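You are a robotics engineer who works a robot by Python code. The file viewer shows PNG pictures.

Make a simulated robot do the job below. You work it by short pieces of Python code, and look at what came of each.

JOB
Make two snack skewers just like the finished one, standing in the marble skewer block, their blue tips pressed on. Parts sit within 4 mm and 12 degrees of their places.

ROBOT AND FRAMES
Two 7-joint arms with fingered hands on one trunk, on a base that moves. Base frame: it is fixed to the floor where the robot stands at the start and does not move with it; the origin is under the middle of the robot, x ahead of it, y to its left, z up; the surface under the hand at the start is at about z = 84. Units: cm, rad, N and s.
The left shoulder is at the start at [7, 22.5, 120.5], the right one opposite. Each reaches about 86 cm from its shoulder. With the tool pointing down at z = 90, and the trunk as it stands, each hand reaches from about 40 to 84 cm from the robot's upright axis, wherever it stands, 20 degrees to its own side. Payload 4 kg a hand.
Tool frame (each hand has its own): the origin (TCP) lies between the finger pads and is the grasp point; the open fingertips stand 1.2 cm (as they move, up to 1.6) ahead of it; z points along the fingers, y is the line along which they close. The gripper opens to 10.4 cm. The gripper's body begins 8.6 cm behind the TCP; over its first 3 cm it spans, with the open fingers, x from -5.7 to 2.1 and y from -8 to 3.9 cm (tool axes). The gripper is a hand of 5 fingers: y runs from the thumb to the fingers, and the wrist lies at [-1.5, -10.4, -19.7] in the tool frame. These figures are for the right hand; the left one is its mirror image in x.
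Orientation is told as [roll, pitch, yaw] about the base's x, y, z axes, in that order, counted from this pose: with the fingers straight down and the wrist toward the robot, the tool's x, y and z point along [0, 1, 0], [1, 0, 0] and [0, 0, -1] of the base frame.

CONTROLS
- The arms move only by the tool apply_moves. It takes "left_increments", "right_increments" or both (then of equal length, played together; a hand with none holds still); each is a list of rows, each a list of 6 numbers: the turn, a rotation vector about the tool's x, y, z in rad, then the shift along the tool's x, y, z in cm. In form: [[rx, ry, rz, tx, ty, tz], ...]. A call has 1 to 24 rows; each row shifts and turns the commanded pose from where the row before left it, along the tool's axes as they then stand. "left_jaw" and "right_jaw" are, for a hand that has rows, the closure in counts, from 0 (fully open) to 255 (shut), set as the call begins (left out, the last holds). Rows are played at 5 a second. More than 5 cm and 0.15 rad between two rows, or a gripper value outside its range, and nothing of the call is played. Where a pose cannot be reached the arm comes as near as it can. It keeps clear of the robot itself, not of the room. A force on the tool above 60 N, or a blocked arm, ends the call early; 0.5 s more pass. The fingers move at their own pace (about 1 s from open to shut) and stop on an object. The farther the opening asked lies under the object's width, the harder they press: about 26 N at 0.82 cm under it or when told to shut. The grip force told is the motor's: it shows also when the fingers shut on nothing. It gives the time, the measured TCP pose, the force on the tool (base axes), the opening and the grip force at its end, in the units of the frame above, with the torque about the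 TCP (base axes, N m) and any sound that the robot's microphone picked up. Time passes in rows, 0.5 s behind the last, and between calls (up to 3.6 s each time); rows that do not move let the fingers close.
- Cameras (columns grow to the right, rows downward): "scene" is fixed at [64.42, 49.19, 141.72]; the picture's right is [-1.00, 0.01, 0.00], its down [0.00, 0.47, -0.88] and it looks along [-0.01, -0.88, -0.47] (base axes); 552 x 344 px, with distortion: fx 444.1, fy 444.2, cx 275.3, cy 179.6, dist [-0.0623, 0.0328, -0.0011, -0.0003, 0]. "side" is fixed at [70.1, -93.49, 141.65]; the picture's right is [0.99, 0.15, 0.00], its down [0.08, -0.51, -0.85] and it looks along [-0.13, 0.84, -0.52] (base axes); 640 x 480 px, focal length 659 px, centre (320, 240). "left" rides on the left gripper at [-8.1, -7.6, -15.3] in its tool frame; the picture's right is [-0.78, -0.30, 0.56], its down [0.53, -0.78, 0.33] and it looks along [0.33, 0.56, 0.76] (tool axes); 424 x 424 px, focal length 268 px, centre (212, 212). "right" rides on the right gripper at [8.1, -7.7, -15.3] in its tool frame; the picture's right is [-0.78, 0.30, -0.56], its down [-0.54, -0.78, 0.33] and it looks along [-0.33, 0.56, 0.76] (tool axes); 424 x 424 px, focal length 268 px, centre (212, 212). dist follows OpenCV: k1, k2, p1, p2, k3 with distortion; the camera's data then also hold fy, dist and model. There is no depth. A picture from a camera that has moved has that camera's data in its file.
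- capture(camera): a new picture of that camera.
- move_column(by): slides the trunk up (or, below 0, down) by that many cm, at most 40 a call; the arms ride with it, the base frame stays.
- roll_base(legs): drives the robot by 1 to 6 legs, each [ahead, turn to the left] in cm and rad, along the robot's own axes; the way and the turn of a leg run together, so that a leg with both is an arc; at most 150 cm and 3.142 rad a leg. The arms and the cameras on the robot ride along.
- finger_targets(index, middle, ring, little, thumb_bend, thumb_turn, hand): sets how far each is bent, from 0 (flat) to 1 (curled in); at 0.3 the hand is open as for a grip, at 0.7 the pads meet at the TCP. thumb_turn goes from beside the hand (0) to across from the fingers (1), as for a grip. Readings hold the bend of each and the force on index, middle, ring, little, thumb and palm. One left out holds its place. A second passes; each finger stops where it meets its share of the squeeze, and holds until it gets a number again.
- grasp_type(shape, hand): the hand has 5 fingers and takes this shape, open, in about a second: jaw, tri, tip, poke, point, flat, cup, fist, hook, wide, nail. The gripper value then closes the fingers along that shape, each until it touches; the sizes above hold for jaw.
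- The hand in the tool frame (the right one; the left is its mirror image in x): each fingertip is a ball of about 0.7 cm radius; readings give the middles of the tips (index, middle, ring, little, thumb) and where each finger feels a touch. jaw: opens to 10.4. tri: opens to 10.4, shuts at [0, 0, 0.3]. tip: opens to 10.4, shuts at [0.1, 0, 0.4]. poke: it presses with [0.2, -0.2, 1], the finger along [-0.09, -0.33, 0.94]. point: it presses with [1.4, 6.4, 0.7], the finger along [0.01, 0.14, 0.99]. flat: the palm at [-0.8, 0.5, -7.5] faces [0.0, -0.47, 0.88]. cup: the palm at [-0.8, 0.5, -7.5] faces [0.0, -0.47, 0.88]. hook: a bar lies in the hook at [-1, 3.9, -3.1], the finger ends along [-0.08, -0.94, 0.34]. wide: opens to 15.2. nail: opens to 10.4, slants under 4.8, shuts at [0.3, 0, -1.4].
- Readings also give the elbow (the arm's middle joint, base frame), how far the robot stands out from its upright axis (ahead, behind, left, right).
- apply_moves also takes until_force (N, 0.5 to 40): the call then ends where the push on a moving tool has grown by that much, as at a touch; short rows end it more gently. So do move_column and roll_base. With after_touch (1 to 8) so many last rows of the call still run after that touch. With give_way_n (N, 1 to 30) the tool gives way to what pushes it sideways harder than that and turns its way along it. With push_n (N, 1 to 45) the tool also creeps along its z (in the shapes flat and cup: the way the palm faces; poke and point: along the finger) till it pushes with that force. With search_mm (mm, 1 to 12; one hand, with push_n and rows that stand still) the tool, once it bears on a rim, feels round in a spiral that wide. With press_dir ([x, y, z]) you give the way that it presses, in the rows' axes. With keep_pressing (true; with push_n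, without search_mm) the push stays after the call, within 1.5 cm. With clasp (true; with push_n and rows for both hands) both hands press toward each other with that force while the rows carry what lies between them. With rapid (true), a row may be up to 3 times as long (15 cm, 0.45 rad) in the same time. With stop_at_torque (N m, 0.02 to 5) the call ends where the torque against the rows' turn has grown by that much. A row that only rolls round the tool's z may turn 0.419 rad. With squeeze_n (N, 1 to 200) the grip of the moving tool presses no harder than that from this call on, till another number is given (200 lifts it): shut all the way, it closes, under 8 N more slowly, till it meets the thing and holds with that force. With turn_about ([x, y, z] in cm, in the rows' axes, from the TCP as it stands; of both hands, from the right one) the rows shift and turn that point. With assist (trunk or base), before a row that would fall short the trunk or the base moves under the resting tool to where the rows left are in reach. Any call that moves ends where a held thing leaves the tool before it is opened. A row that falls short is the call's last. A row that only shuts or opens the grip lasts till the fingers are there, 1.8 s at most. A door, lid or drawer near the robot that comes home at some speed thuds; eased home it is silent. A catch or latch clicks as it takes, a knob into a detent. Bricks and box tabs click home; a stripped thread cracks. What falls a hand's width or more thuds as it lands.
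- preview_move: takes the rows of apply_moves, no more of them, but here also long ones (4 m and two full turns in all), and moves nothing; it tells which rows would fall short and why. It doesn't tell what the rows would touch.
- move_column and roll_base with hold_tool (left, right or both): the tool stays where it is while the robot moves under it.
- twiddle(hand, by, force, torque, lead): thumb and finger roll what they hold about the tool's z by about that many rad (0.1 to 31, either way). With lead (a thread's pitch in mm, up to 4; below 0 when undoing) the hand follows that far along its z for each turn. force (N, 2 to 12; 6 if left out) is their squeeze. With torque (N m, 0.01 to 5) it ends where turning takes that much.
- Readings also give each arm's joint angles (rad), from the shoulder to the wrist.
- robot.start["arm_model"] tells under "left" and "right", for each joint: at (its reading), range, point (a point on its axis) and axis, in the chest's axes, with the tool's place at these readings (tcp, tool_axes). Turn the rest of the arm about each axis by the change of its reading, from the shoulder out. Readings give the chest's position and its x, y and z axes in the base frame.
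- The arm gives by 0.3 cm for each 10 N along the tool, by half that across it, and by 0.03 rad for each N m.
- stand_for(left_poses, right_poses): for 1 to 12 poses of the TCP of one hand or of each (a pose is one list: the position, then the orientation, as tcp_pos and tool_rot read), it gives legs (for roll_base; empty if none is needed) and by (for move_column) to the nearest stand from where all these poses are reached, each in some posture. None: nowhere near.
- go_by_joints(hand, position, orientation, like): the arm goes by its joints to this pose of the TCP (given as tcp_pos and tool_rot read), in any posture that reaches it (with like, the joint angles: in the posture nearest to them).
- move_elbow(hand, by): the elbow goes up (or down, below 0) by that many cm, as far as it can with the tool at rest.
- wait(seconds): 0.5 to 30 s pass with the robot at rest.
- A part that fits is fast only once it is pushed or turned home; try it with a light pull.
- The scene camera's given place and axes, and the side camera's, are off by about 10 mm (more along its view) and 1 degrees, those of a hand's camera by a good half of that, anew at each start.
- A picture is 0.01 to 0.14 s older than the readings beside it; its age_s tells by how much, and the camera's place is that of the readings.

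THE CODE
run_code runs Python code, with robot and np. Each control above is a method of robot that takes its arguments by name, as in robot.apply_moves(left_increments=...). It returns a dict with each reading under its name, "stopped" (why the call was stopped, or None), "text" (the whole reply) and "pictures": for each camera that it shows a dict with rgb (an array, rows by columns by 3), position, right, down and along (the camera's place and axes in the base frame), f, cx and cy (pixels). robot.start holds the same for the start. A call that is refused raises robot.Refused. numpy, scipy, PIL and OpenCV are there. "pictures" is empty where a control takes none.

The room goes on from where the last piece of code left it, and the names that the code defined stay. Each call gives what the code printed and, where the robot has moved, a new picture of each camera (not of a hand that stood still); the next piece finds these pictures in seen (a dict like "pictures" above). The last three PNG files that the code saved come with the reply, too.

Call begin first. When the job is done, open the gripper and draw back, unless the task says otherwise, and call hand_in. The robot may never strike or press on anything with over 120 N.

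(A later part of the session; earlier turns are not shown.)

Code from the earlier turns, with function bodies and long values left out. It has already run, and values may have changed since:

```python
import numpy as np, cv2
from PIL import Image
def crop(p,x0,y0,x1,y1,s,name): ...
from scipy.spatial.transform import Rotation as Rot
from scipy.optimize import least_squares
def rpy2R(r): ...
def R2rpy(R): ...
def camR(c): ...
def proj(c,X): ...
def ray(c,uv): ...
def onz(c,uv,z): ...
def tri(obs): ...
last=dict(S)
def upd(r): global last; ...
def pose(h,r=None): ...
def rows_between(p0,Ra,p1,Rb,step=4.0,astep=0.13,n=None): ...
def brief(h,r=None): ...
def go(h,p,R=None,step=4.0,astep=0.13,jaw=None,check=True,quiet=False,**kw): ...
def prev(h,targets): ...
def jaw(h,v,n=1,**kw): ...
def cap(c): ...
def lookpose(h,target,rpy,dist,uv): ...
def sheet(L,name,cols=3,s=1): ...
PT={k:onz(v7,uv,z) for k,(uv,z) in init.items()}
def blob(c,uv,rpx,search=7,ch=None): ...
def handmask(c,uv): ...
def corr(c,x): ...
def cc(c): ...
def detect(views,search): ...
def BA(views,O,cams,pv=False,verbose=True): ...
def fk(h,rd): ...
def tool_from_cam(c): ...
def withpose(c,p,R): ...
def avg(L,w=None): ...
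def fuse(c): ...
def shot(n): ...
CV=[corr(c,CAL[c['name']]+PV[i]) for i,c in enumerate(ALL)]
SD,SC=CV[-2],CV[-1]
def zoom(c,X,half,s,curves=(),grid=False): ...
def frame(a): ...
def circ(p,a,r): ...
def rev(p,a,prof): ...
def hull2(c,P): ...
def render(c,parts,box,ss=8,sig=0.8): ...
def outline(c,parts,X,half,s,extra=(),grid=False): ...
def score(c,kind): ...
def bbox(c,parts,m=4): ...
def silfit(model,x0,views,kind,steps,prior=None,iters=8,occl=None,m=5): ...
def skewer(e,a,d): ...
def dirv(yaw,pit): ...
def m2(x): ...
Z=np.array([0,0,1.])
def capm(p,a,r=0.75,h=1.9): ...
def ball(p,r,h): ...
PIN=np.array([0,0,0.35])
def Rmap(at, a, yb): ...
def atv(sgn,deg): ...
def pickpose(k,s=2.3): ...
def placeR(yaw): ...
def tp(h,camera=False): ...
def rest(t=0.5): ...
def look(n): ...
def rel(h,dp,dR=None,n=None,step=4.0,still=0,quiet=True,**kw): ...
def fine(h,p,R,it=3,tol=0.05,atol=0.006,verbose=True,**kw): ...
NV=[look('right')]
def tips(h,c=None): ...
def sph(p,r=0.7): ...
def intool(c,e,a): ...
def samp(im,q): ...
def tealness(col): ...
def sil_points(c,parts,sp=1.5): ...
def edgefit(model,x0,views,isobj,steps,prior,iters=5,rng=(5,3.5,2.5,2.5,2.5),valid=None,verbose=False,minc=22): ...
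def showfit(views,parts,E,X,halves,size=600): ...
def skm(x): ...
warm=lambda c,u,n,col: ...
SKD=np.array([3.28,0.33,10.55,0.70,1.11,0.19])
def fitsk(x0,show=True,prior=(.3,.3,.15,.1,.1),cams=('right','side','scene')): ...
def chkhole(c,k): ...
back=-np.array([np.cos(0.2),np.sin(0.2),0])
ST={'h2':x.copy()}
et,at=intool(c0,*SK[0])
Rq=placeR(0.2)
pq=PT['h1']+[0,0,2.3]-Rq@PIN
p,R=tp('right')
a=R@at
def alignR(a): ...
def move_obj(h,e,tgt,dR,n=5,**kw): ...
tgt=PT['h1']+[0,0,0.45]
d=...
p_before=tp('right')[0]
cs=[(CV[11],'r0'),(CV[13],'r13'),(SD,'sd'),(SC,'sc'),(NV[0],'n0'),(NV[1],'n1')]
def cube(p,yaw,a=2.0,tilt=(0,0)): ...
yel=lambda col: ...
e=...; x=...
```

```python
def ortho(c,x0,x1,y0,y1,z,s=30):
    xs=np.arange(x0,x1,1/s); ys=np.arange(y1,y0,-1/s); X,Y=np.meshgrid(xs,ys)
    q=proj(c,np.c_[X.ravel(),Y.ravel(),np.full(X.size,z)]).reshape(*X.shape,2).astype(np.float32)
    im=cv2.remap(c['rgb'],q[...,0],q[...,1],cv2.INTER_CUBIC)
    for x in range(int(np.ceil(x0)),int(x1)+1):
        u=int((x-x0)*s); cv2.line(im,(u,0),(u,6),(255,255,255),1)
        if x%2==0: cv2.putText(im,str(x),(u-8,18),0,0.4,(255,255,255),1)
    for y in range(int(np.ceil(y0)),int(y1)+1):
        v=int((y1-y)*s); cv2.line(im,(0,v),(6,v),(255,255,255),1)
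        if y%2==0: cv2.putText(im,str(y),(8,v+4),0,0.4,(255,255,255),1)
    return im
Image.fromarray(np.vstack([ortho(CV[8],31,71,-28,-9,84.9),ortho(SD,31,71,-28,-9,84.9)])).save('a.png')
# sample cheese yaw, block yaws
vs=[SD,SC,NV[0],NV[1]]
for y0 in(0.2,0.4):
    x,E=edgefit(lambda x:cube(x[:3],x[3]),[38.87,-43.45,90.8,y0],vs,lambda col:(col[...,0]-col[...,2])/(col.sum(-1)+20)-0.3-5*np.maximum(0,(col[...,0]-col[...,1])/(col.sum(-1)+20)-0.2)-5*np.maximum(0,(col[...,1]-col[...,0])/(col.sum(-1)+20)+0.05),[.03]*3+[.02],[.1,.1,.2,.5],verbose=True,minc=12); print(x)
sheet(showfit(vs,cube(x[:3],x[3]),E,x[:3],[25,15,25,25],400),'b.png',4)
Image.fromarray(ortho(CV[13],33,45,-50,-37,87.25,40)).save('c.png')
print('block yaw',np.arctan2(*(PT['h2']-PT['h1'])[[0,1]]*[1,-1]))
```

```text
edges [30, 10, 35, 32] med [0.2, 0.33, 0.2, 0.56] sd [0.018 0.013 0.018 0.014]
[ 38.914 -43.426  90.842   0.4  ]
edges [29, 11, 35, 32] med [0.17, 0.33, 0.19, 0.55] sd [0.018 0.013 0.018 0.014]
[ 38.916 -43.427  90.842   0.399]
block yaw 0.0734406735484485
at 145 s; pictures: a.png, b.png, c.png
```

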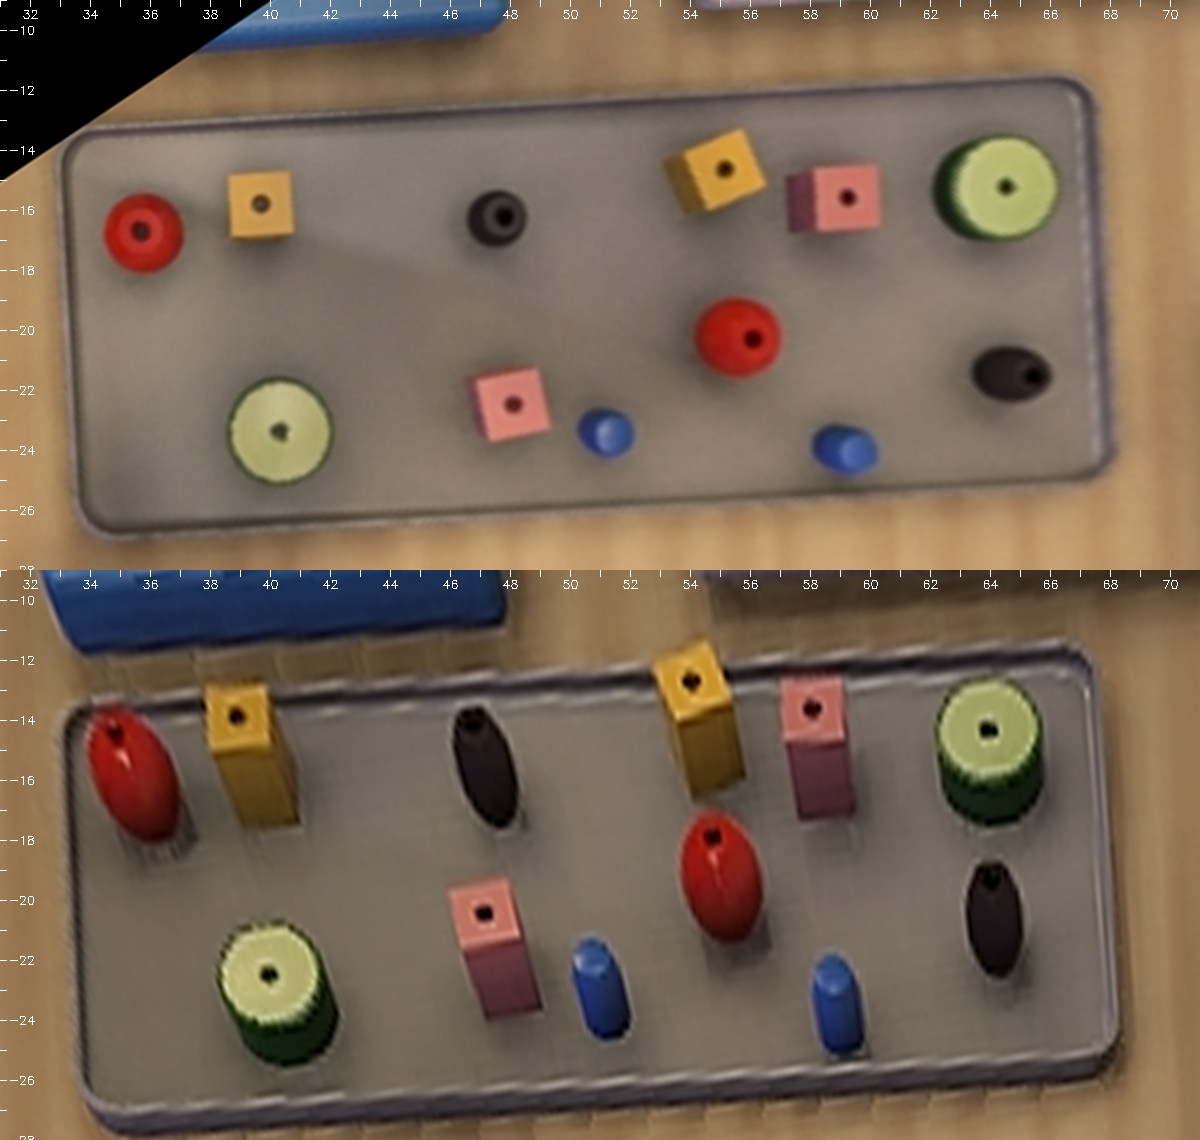

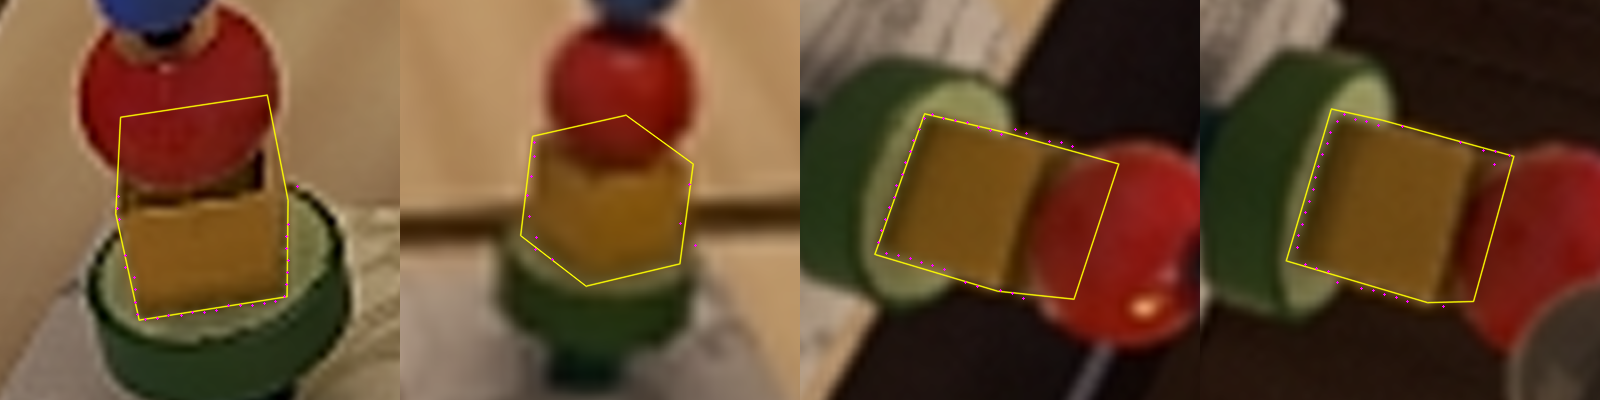

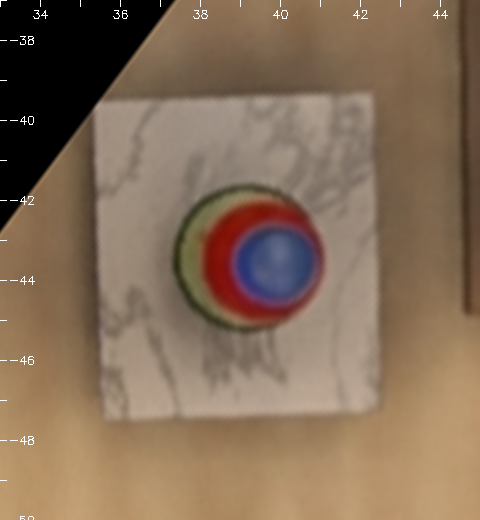

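```python
PIN=np.array([0.06,-0.07,0.35]); ROLL=-0.17
def gR(yaw): return rpy2R([ROLL,0,yaw])
def v_open(w): return int(round(255*(1-w/10.35)))
def nrm(col): return col.sum(-1)+20
ISO={'cuc':lambda c:np.minimum((c[...,1]-c[...,0])/nrm(c)+0.03,(c[...,1]-c[...,2])/nrm(c)-0.04),
'ch':lambda c:(c[...,0]-c[...,2])/nrm(c)-0.3,
'tom':lambda c:(c[...,0]-c[...,1])/nrm(c)-0.2,
'cap':lambda c:(c[...,2]-c[...,0])/nrm(c)-0.08}
def approach(xy,zc,yaw,w,hz=96):
    R=gR(yaw); p=np.array([xy[0],xy[1],zc])-R@PIN
    t=prev('right',[([p[0],p[1],hz],R),(p,R)]); print(t.split('\n')[0][:250])
    assert 'every row' in t
    jaw('right',v_open(w))
    go('right',[p[0],p[1],hz],R,step=3.5,astep=0.12,quiet=True)
    go('right',p+[0,0,3],R,step=3,quiet=True); fine('right',p+[0,0,3],R,it=2,tol=0.07)
    c=look('right')
    r=rel('right',[0,0,-2.9],n=7,until_force=2.5,quiet=False)
    if not r['stopped']: fine('right',p,R,until_force=2.5,tol=0.07,it=2)
    c2=look('right'); F=tips('right',c2); print('tips',F[[0,4]],'mid',F[[0,4]].mean(0)-[xy[0],xy[1],zc])
    return c,c2
def cucm(x,r=1.74,h=1.2):
    a=np.array([x[3],x[4],1.]); return [rev(x[:3],a,[(0,r),(h,r)])]
for hk in('h1','h2'):
    for yaw in(0,0.42): print(hk,yaw,prev('right',[(PT[hk]+[0,0,13],gR(yaw)),(PT[hk]+[0,0,5],gR(yaw))]).split('\n')[0][:200])
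c,c2=approach(PT['cucF'],85.25,0.8,4.4,hz=99)
x,E=edgefit(lambda x:cucm(list(x[:3])+[0,0],x[3],x[4]),list(PT['cucF']-1.2*Z)+[1.74,1.2],[c,c2,SD,SC],ISO['cuc'],[.03]*5,[.2]*5,verbose=True); print(x)
sheet(showfit([c,c2,look('side'),look('scene')],cucm(list(x[:3])+[0,0],x[3],x[4]),[e for e in E if e[0]<2],x[:3],[70,70,50,32],500),'a.png',2)
```

```text
h1 0 every row is in reach
h1 0.42 every row is in reach
h2 0 every row is in reach
h2 0.42 every row is in reach
every row is in reach
fine err [0.03  0.03  0.039] 0.0067 it 2
right p [63.95, -15.26, 85.58] rot [-0.167, 0.003, 0.797] F [0.7, 0.5, 0.5] open 4.28 gf 0.1 ff [0.2, 0.0, 0.1, 0.0, 0.1, 0.0]
fine err [-0.036  0.011 -0.094] 0.0062 it 2
tips [[ 66.206 -13.177  85.302]
 [ 62.051 -17.395  85.442]] mid [0.122 0.018 0.122]
edges [84, 74, 38, 33] med [0.15, 0.13, 0.14, 0.22] sd [0.013 0.005 0.019 0.007 0.026]
[ 64.018 -15.277  84.489   1.742   1.132]
at 156 s; pictures: scene, right, side, a.png
```

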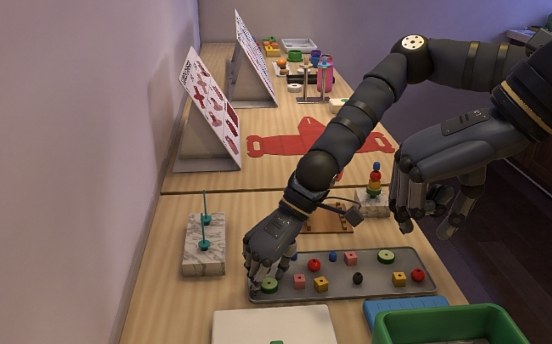

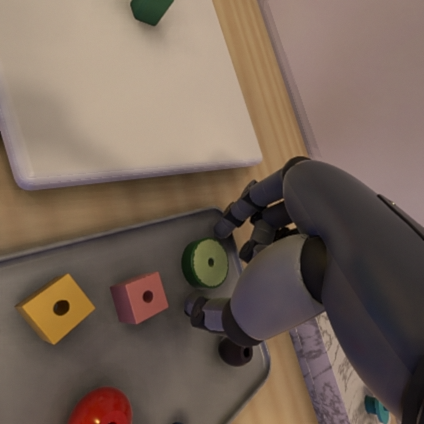

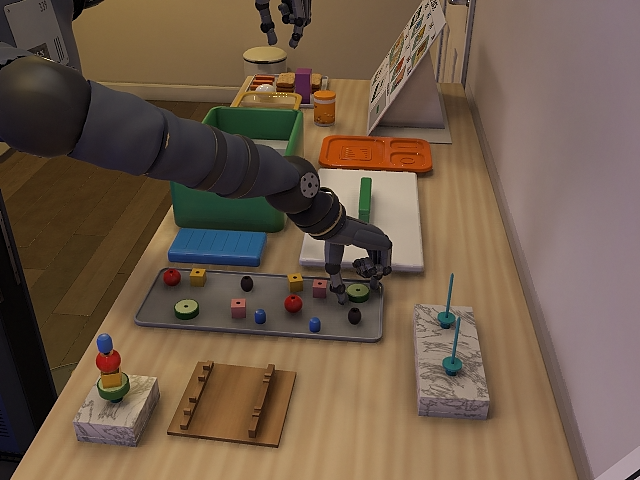

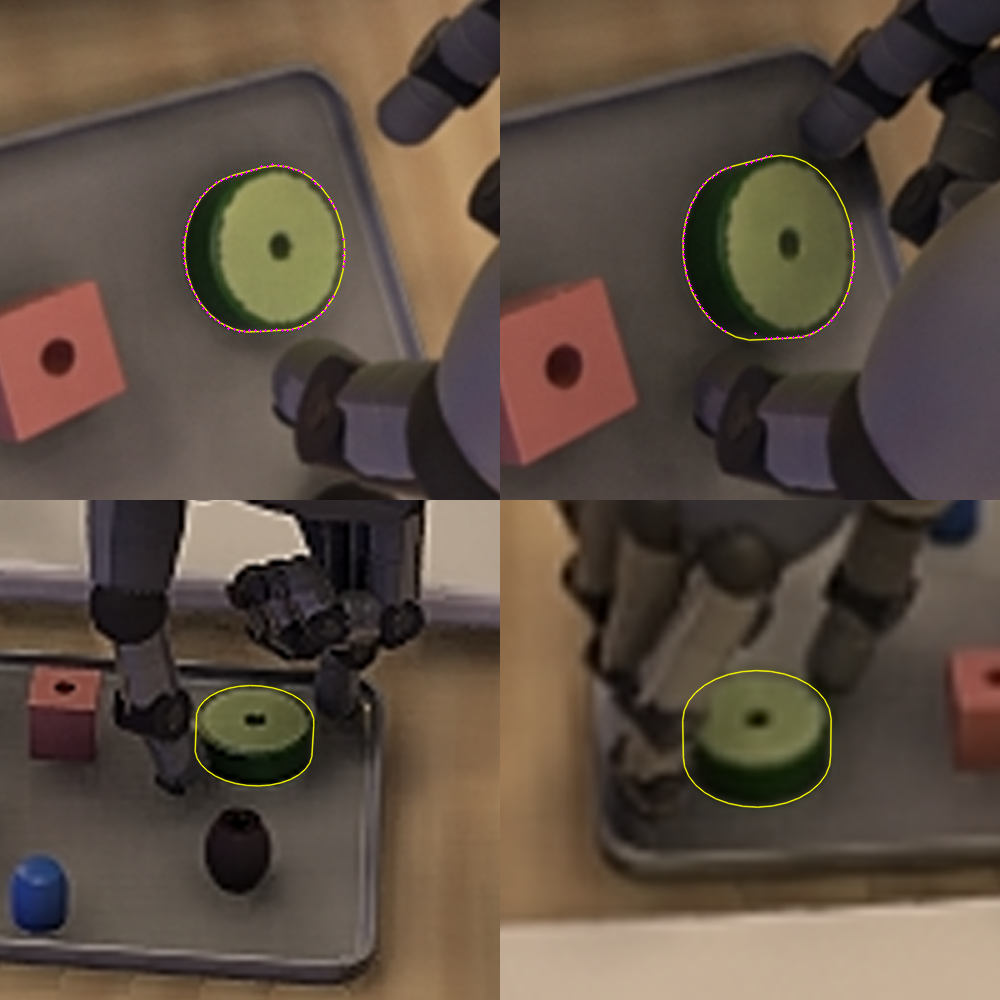

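```python
rel('right',[-0.05,0,-0.17],n=3,until_force=2,quiet=False)
def grab(sq=6):
    r=jaw('right',255,n=8,squeeze_n=sq); brief('right'); print('touch',last.get('right_touch'),'tips',[last['right_fingertips'][i] for i in(0,4)])
    return look('right')
c0=grab()
print(tips('right',c0)[[0,4]])
rel('right',[0,0,2.4],n=6,still=1,quiet=False)
c1=look('right')
sheet([zoom(c0,[212,262],50,5),zoom(c1,[212,262],50,5),zoom(look('side'),PT['cucF']+2*Z,50,5),zoom(look('scene'),PT['cucF']+2*Z,25,10)],'a.png',2)
```

```text
STOPPED: stopped in row 3 (right hand): the force on the tool changed by as much as was asked; the commanded pose now lies on the row's line, as far along as the tool got
right p [63.99, -15.33, 85.67] rot [-0.174, -0.003, 0.793] F [-0.2, -0.3, 0.8] open 4.28 gf 0.1 ff [0.7, 0.0, 0.0, 0.1, 0.0, 0.1]
right p [64.0, -15.34, 85.67] rot [-0.174, -0.003, 0.793] F [-0.1, -0.5, 3.4] open 3.12 gf 6.4 ff [7.5, 0.1, 0.0, 0.1, 5.1, 0.1]
touch [[0.19, 1.75, 0.7], None, None, None, [0.06, -1.81, 0.3]] tips [[0.09, 2.13, 0.39], [0.02, -2.44, 0.31]]
[[ 65.564 -13.743  85.332]
 [ 62.403 -17.044  85.405]]
right p [64.25, -15.27, 88.02] rot [-0.174, -0.003, 0.793] F [0.0, 0.4, 0.4] open 3.25 gf 5.9 ff [4.9, 0.0, 0.0, 0.1, 5.1, 0.0]
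at 161 s; pictures: scene, right, side, a.png
```

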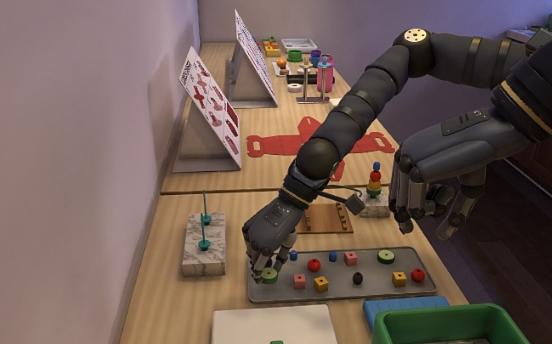

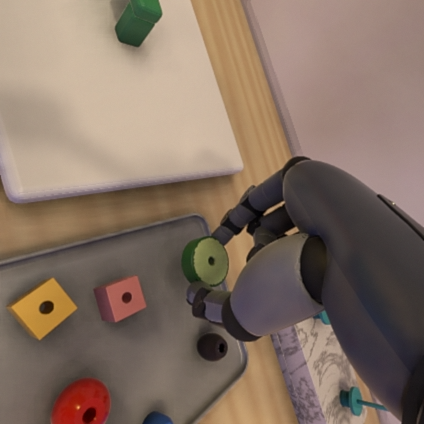

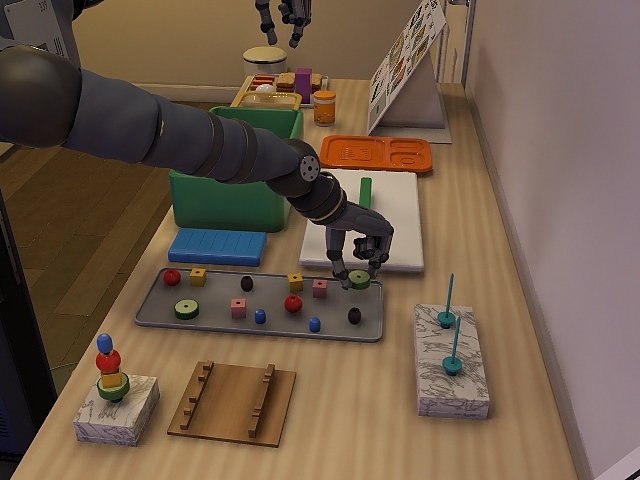

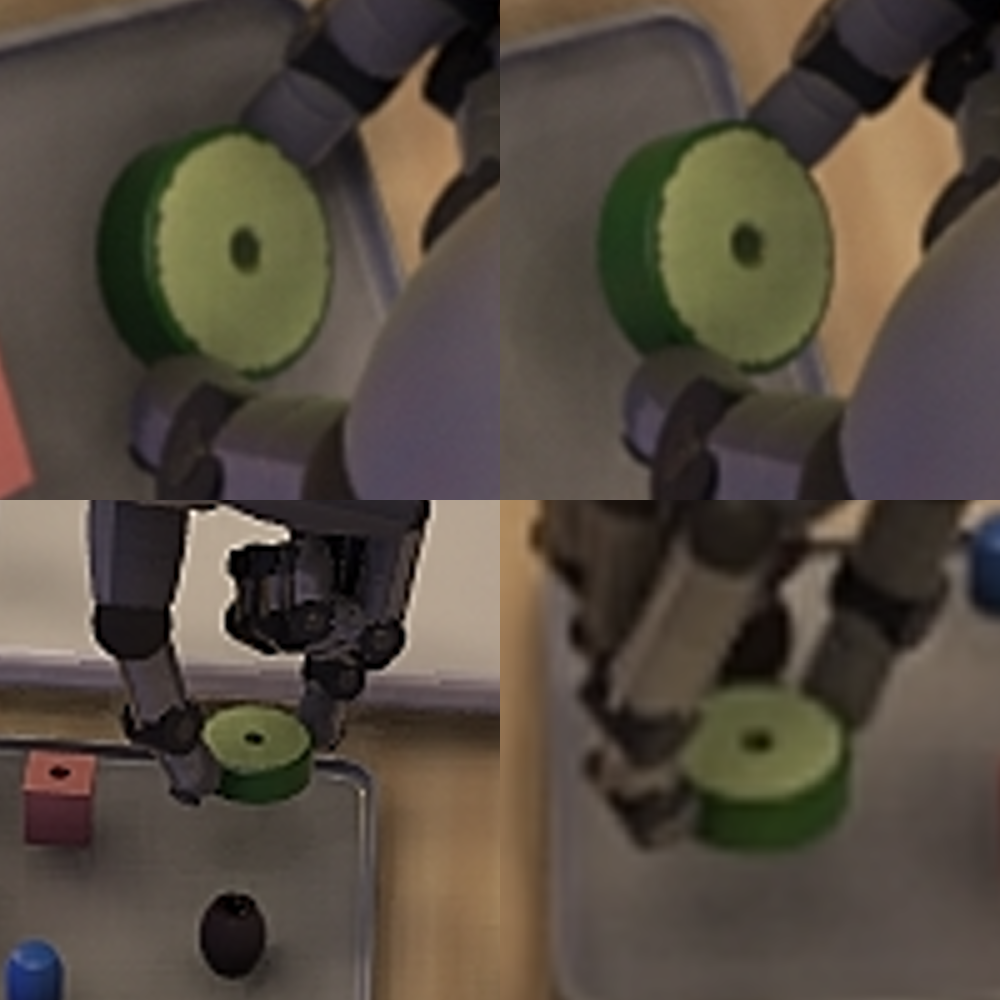

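```python
def tipof(x): a=np.array([x[3],x[4],1.]); return x[:3]+a/np.linalg.norm(a)*SKD[2]
HELD=intool(c0,np.array([64.012,-15.29,84.46]),Z)
def heldpose(c=None):
    p,R=(c['tp'],c['tR']) if c is not None else tp('right'); a=R@HELD[1]; return np.r_[p+R@HELD[0],a[:2]/a[2]]
def carry(hk,yaw,gap=2.0):
    R=gR(yaw); R=alignR(R@HELD[1])@R; p=tipof(ST[hk])+[0,0,gap]-R@HELD[0]
    p0,_=tp('right'); hz=p[2]+1.5
    go('right',[p0[0],p0[1],hz],step=2.5,quiet=True)
    go('right',[p[0],p[1],hz],R,step=2,astep=0.08,quiet=True)
    go('right',p,R,step=1); rest()
def shaft(x):
    a=np.array([x[3],x[4],1.]); return skm(x)
carry('h2',0.1)
vs=[look(n) for n in('right','side','scene')]
x0=heldpose(vs[0]); print(x0)
x,E=edgefit(lambda x:cucm(x,1.742,1.15),x0,vs,ISO['cuc'],[.03]*3+[.01]*2,[.2]*3+[.1]*2,verbose=True); print(x)
xs,Es=edgefit(skm,ST['h2'],vs,lambda col:tealness(col)-0.02,[.03]*3+[.005]*2,(.1,.1,.05,.03,.03),valid=warm,verbose=True); print(xs,tipof(xs),tipof(ST['h2']))
sheet(showfit(vs,cucm(x,1.742,1.15)+skm(xs),E+Es,x[:3]-2*Z,[80,50,32]),'a.png',2)
```

```text
right p [77.4, -32.69, 98.97] rot [-0.177, -0.008, 0.099] F [-0.1, 0.5, 0.1] open 3.17 gf 6.6 ff [4.9, 0.1, 0.0, 0.1, 5.0, 0.0]
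[ 77.403 -32.616  97.716  -0.004   0.004]
edges [55, 52, 32] med [0.19, 0.4, 0.56] sd [0.017 0.013 0.013 0.016 0.012]
[ 77.42  -32.632  97.776   0.051   0.   ]
edges [82, 72, 20] med [0.29, 0.16, 0.64] sd [0.02  0.025 0.023 0.003 0.004]
[ 77.264 -32.606  85.166  -0.004   0.01 ] [ 77.218 -32.502  95.715] [ 77.212 -32.544  95.663]
at 167 s; pictures: scene, right, side, a.png
```

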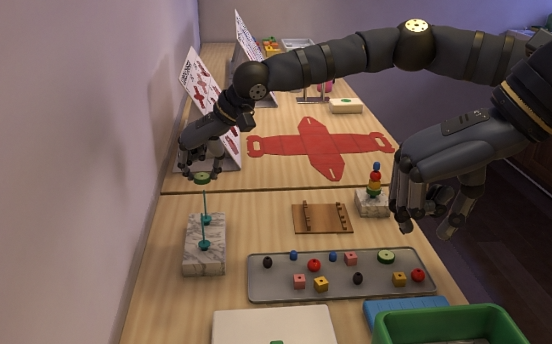

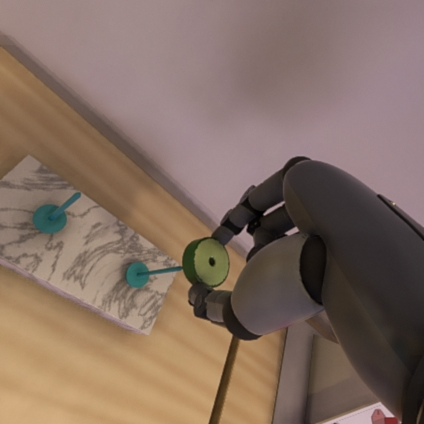

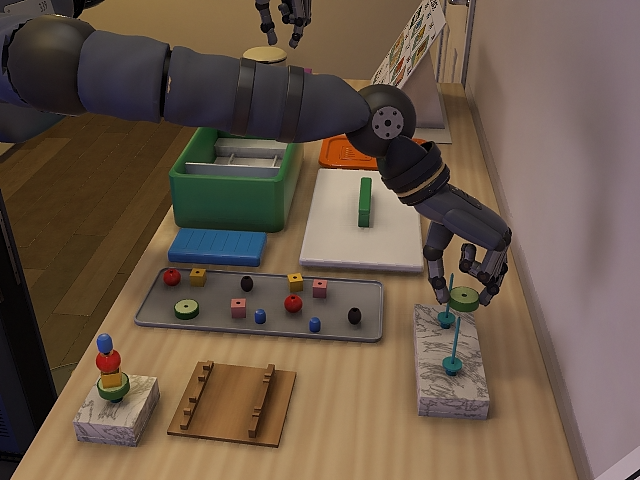

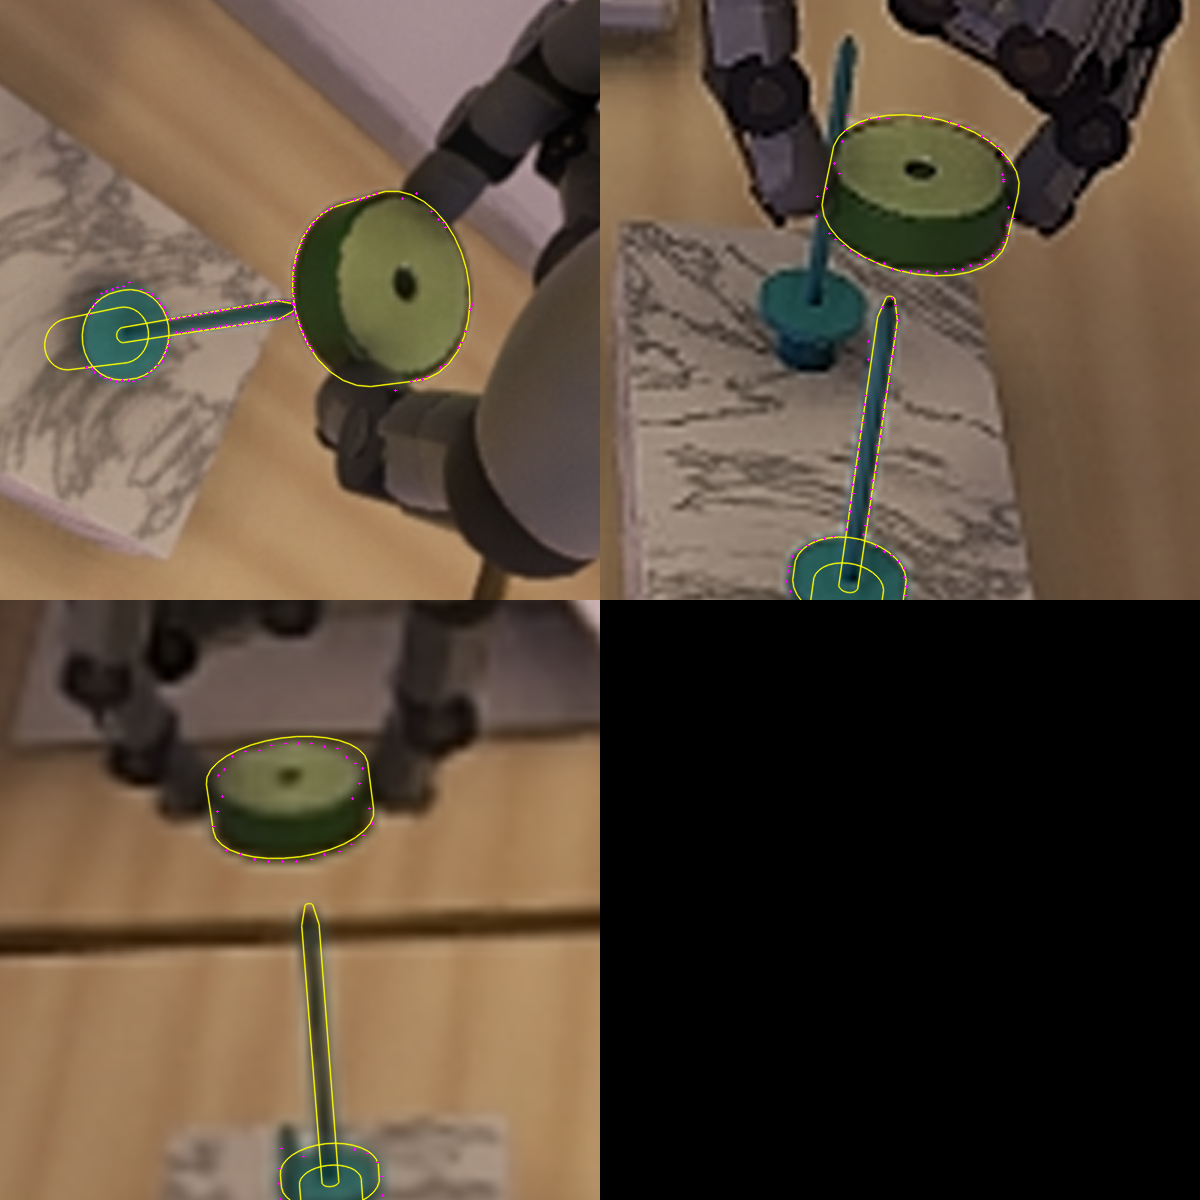

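```python
def unit(x): a=np.array([x[3],x[4],1.]); return a/np.linalg.norm(a)
def cubem(x): return cube(x[:3]+unit(x),x[5],2.0,(-x[4],x[3]))
def tomm(x,r=1.26,h=2.25):
    t=np.linspace(-h/2,h/2,13); return [rev(x[:3],unit(x),[(s+h/2,np.sqrt(r*r-s*s)) for s in t])]
CAPP=[(0,0.75),(1.5,0.75),(1.9,0.4)]
MOD={'cuc':(lambda x:cucm(x,1.742,1.15),1.15),'ch':(cubem,2.0),'tom':(tomm,2.25),'cap':(lambda x:[rev(x[:3],unit(x),CAPP)],None)}
def fitpiece(kind,x0,vs,prior=None,verbose=True):
    model,h=MOD[kind]; n=len(x0); prior=np.array((prior or [.2]*3+[.06]*2)+[.15]*(n-5)); steps=np.array([.03]*3+[.01]*(n-3))
    x,E=edgefit(model,x0,vs,ISO[kind],steps,prior,verbose=verbose)
    H=[]
    if h:
        top=x[:3]+h*unit(x)
        for c in vs:
            dep=(top-c['position'])@c['along']; b=blob(c,proj(c,top)[0],0.23*c['f']/dep,0.15*c['f']/dep+1.2)
            if b is not None: H.append((c,b[0]))
    def f(x,split=False):
        parts=model(x); Q=[[proj(c,P) for P in parts] for c in vs]
        r=np.array([((Q[vi][i][a]*(1-t)+Q[vi][i][b]*t)-m)@nn for vi,i,a,b,t,nn,m in E])
        rh=np.array([proj(c,x[:3]+h*unit(x))[0]-uv for c,uv in H]).ravel()
        if split: return r,rh
        return np.r_[r/0.8,rh/0.25,(x-x0)/prior]
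    x=least_squares(f,x,loss='soft_l1',x_scale=steps,diff_step=None).x
    if verbose: print('hole res',[c['name'] for c,_ in H],f(x,True)[1])
    return x,E
def measure(kind,hk,x0=None,show=True,verbose=False,yaw=None):
    vs=[look(n) for n in('right','side','scene')]
    if x0 is None:
        x0=heldpose(vs[0])
        if kind=='ch': x0=np.r_[x0,R2rpy(vs[0]['tR'])[2]+HYAW]
    x,E=fitpiece(kind,x0,vs,verbose=verbose)
    xs,Es=edgefit(skm,ST[hk],vs,lambda col:tealness(col)-0.02,[.03]*3+[.005]*2,(.06,.06,.02,.02,.02),valid=lambda c,u,n,col:warm(c,u,n,col) and (c['name']!='right' or True),verbose=verbose)
    print('piece',x,'point',tipof(xs),'d',x[:3]-tipof(xs))
    if show: sheet(showfit(vs,MOD[kind][0](x)+skm(xs),E+Es,x[:3]-1*Z,[75,42,28]),'a.png',2)
    return x,xs,vs
x,xs,vs=measure('cuc','h2',verbose=True)
HELD=intool(vs[0],x[:3],unit(x))
move_obj('right',x[:3],tipof(xs)+[0,0,0.45],alignR(unit(x)),quiet=False)
x,xs,vs=measure('cuc','h2',verbose=True)
```

```text
edges [61, 50, 31] med [0.21, 0.52, 0.51] sd [0.017 0.013 0.013 0.017 0.011]
hole res ['right', 'side', 'scene'] [ 0.073 -0.105  0.708 -0.104  0.012 -0.432]
edges [82, 75, 20] med [0.35, 0.17, 0.61] sd [0.02  0.025 0.016 0.003 0.004]
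piece [ 77.417 -32.629  97.771   0.035   0.001] point [ 77.225 -32.509  95.684] d [ 0.192 -0.12   2.087]
right p [77.23, -32.48, 97.07] rot [-0.181, -0.036, 0.099] F [-0.2, 0.6, -0.9] open 3.08 gf 2.7 ff [2.6, 0.0, 0.0, 0.1, 2.7, 0.0]
edges [55, 44, 20] med [0.18, 0.3, 0.53] sd [0.02  0.014 0.014 0.021 0.012]
hole res ['right', 'side', 'scene'] [ 0.392 -0.119  0.407 -0.072 -0.248  0.122]
edges [67, 69, 21] med [0.24, 0.15, 0.3] sd [0.021 0.025 0.016 0.003 0.005]
piece [ 77.084 -32.395  95.945   0.032   0.   ] point [ 77.231 -32.445  95.659] d [-0.147  0.05   0.287]
at 169 s; pictures: scene, right, side, a.png
```

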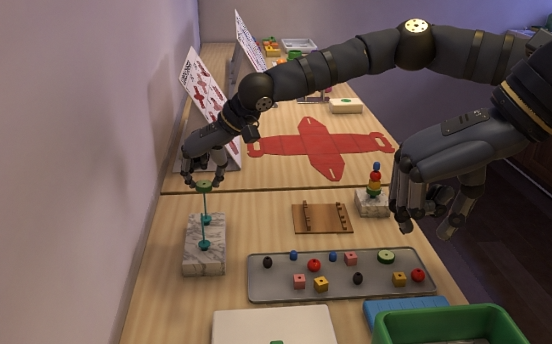

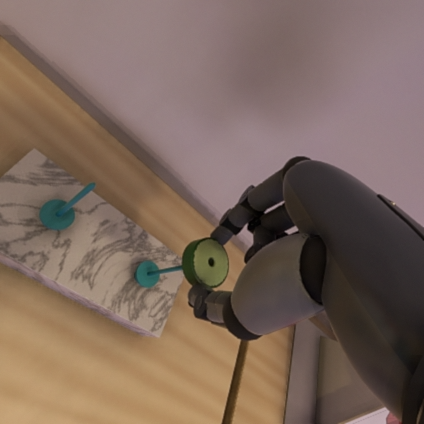

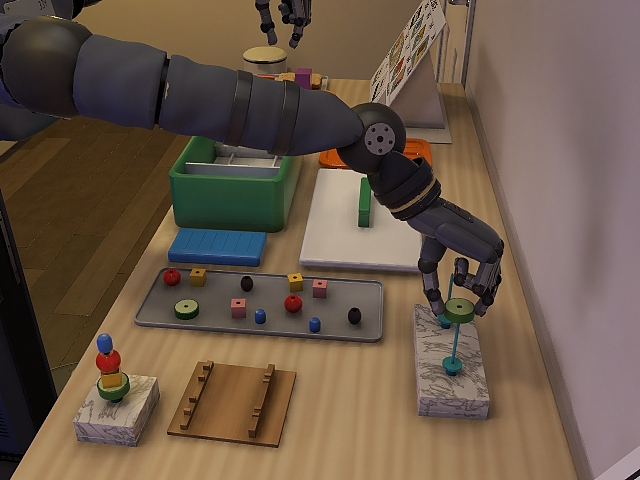

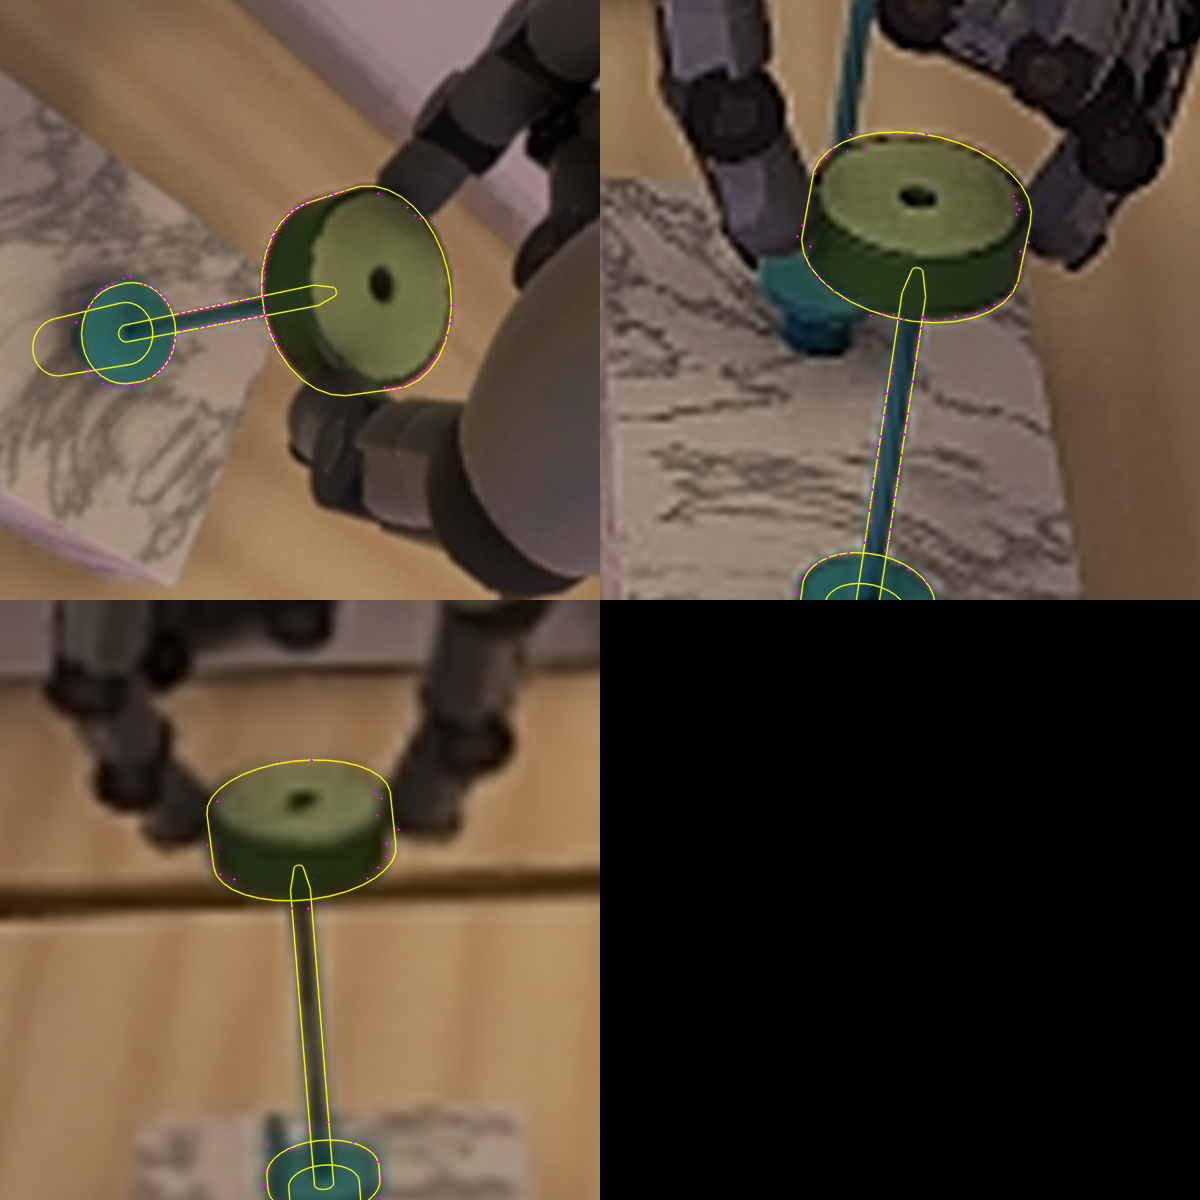

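```python
def center(kind,hk,x,xs,tol=0.07,gap=0.35,it=3):
    global HELD
    for i in range(it):
        d=x[:3]-tipof(xs)
        if np.hypot(d[0],d[1])<tol and abs(d[2]-gap)<0.2: break
        dp=np.array([-d[0],-d[1],gap-d[2] if abs(d[2]-gap)>0.15 else 0])
        rel('right',dp,still=2)
        x,xs,vs=measure(kind,hk,x0=np.r_[x[:3]+dp,x[3:]])
        HELD=intool(vs[0],x[:3],unit(x))
    return x,xs
x,xs=center('cuc','h2',x,xs); brief('right')
d=x[:3]-tipof(xs)
if np.hypot(d[0],d[1])<0.1:
    r=rel('right',[0,0,-d[2]-0.7],n=8,until_force=2,quiet=False)
    x,xs,vs=measure('cuc','h2')
```

```text
piece [ 77.205 -32.574  95.963   0.005   0.003] point [ 77.227 -32.579  95.668] d [-0.022  0.005  0.294]
right p [77.3, -32.58, 97.1] rot [-0.181, -0.035, 0.1] F [0.5, 0.6, 1.1] open 3.08 gf 3.3 ff [2.4, 0.0, 0.0, 0.0, 2.5, 0.1]
right p [77.39, -32.55, 96.09] rot [-0.179, -0.035, 0.1] F [-0.3, 0.1, -0.1] open 3.08 gf 3.1 ff [2.4, 0.0, 0.1, 0.0, 2.5, 0.0]
piece [ 77.324 -32.472  94.971   0.015  -0.002] point [ 77.289 -32.461  95.671] d [ 0.035 -0.011 -0.699]
at 172 s; pictures: scene, right, side, a.png
```

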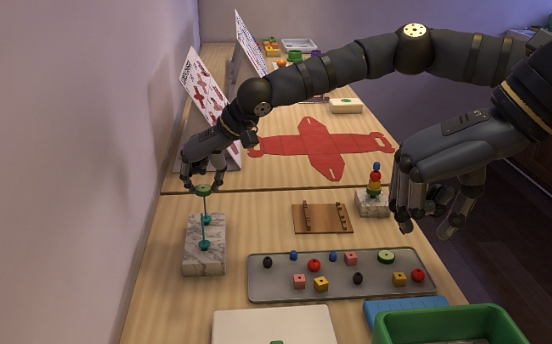

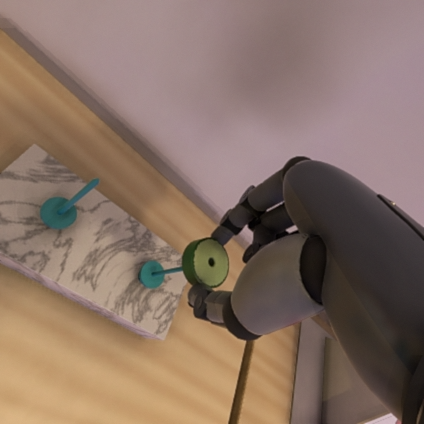

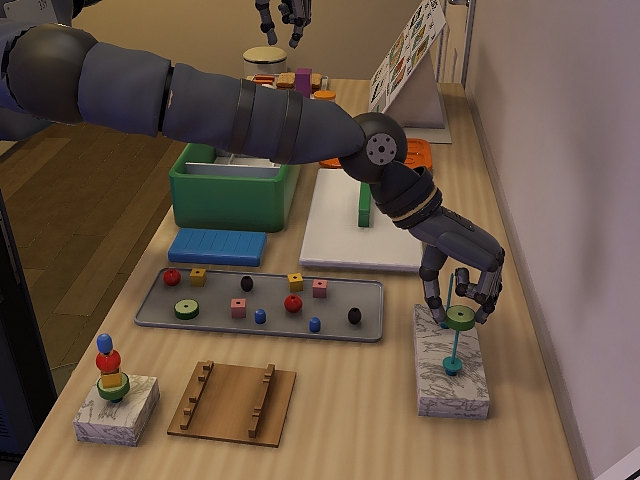

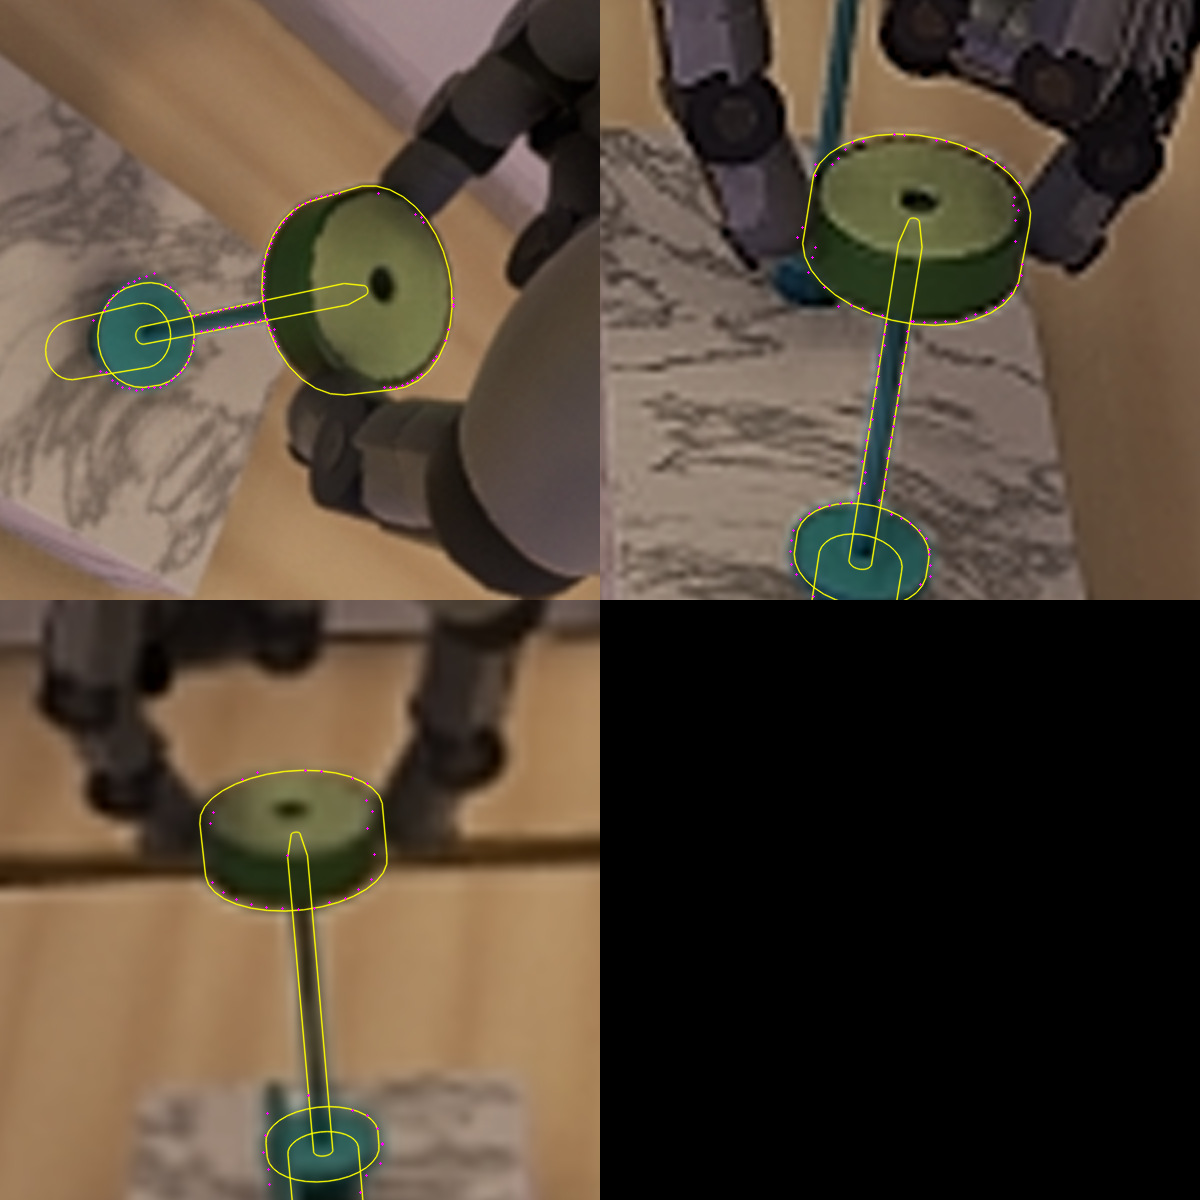

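```python
r=rel('right',[-0.05,-0.03,-3.0],n=15,until_force=2.5,quiet=False)
x,xs,vs=measure('cuc','h2')
if x[2]<tipof(xs)[2]-2:
    r=jaw('right',v_open(5.0),n=4); brief('right')
    rel('right',[0,0,7],n=7,until_force=3,quiet=False)
    vs=[look(n) for n in('right','side','scene')]
    sheet([cv2.resize(zoom(c,PT['h2']+[0,0,4],h,6),(500,500),interpolation=cv2.INTER_AREA) for c,h in zip(vs,(70,50,32))],'b.png',3)
```

```text
right p [77.2, -32.67, 93.11] rot [-0.181, -0.035, 0.1] F [-1.2, -0.7, 0.6] open 3.08 gf 2.6 ff [2.4, 0.0, 0.0, 0.0, 2.5, 0.1]
piece [ 77.254 -32.574  91.975   0.012   0.011] point [ 77.248 -32.488  95.664] d [ 0.005 -0.086 -3.69 ]
right p [77.21, -32.64, 93.14] rot [-0.181, -0.035, 0.1] F [-0.5, -0.7, 0.5] open 4.93 gf 0.0 ff [0.0, 0.0, 0.0, 0.1, 0.0, 0.0]
right p [77.34, -32.82, 100.08] rot [-0.181, -0.037, 0.1] F [-0.1, -0.6, 0.3] open 4.93 gf 0.2 ff [0.1, 0.0, 0.0, 0.0, 0.0, 0.1]
at 180 s; pictures: scene, right, side, a.png, b.png
```

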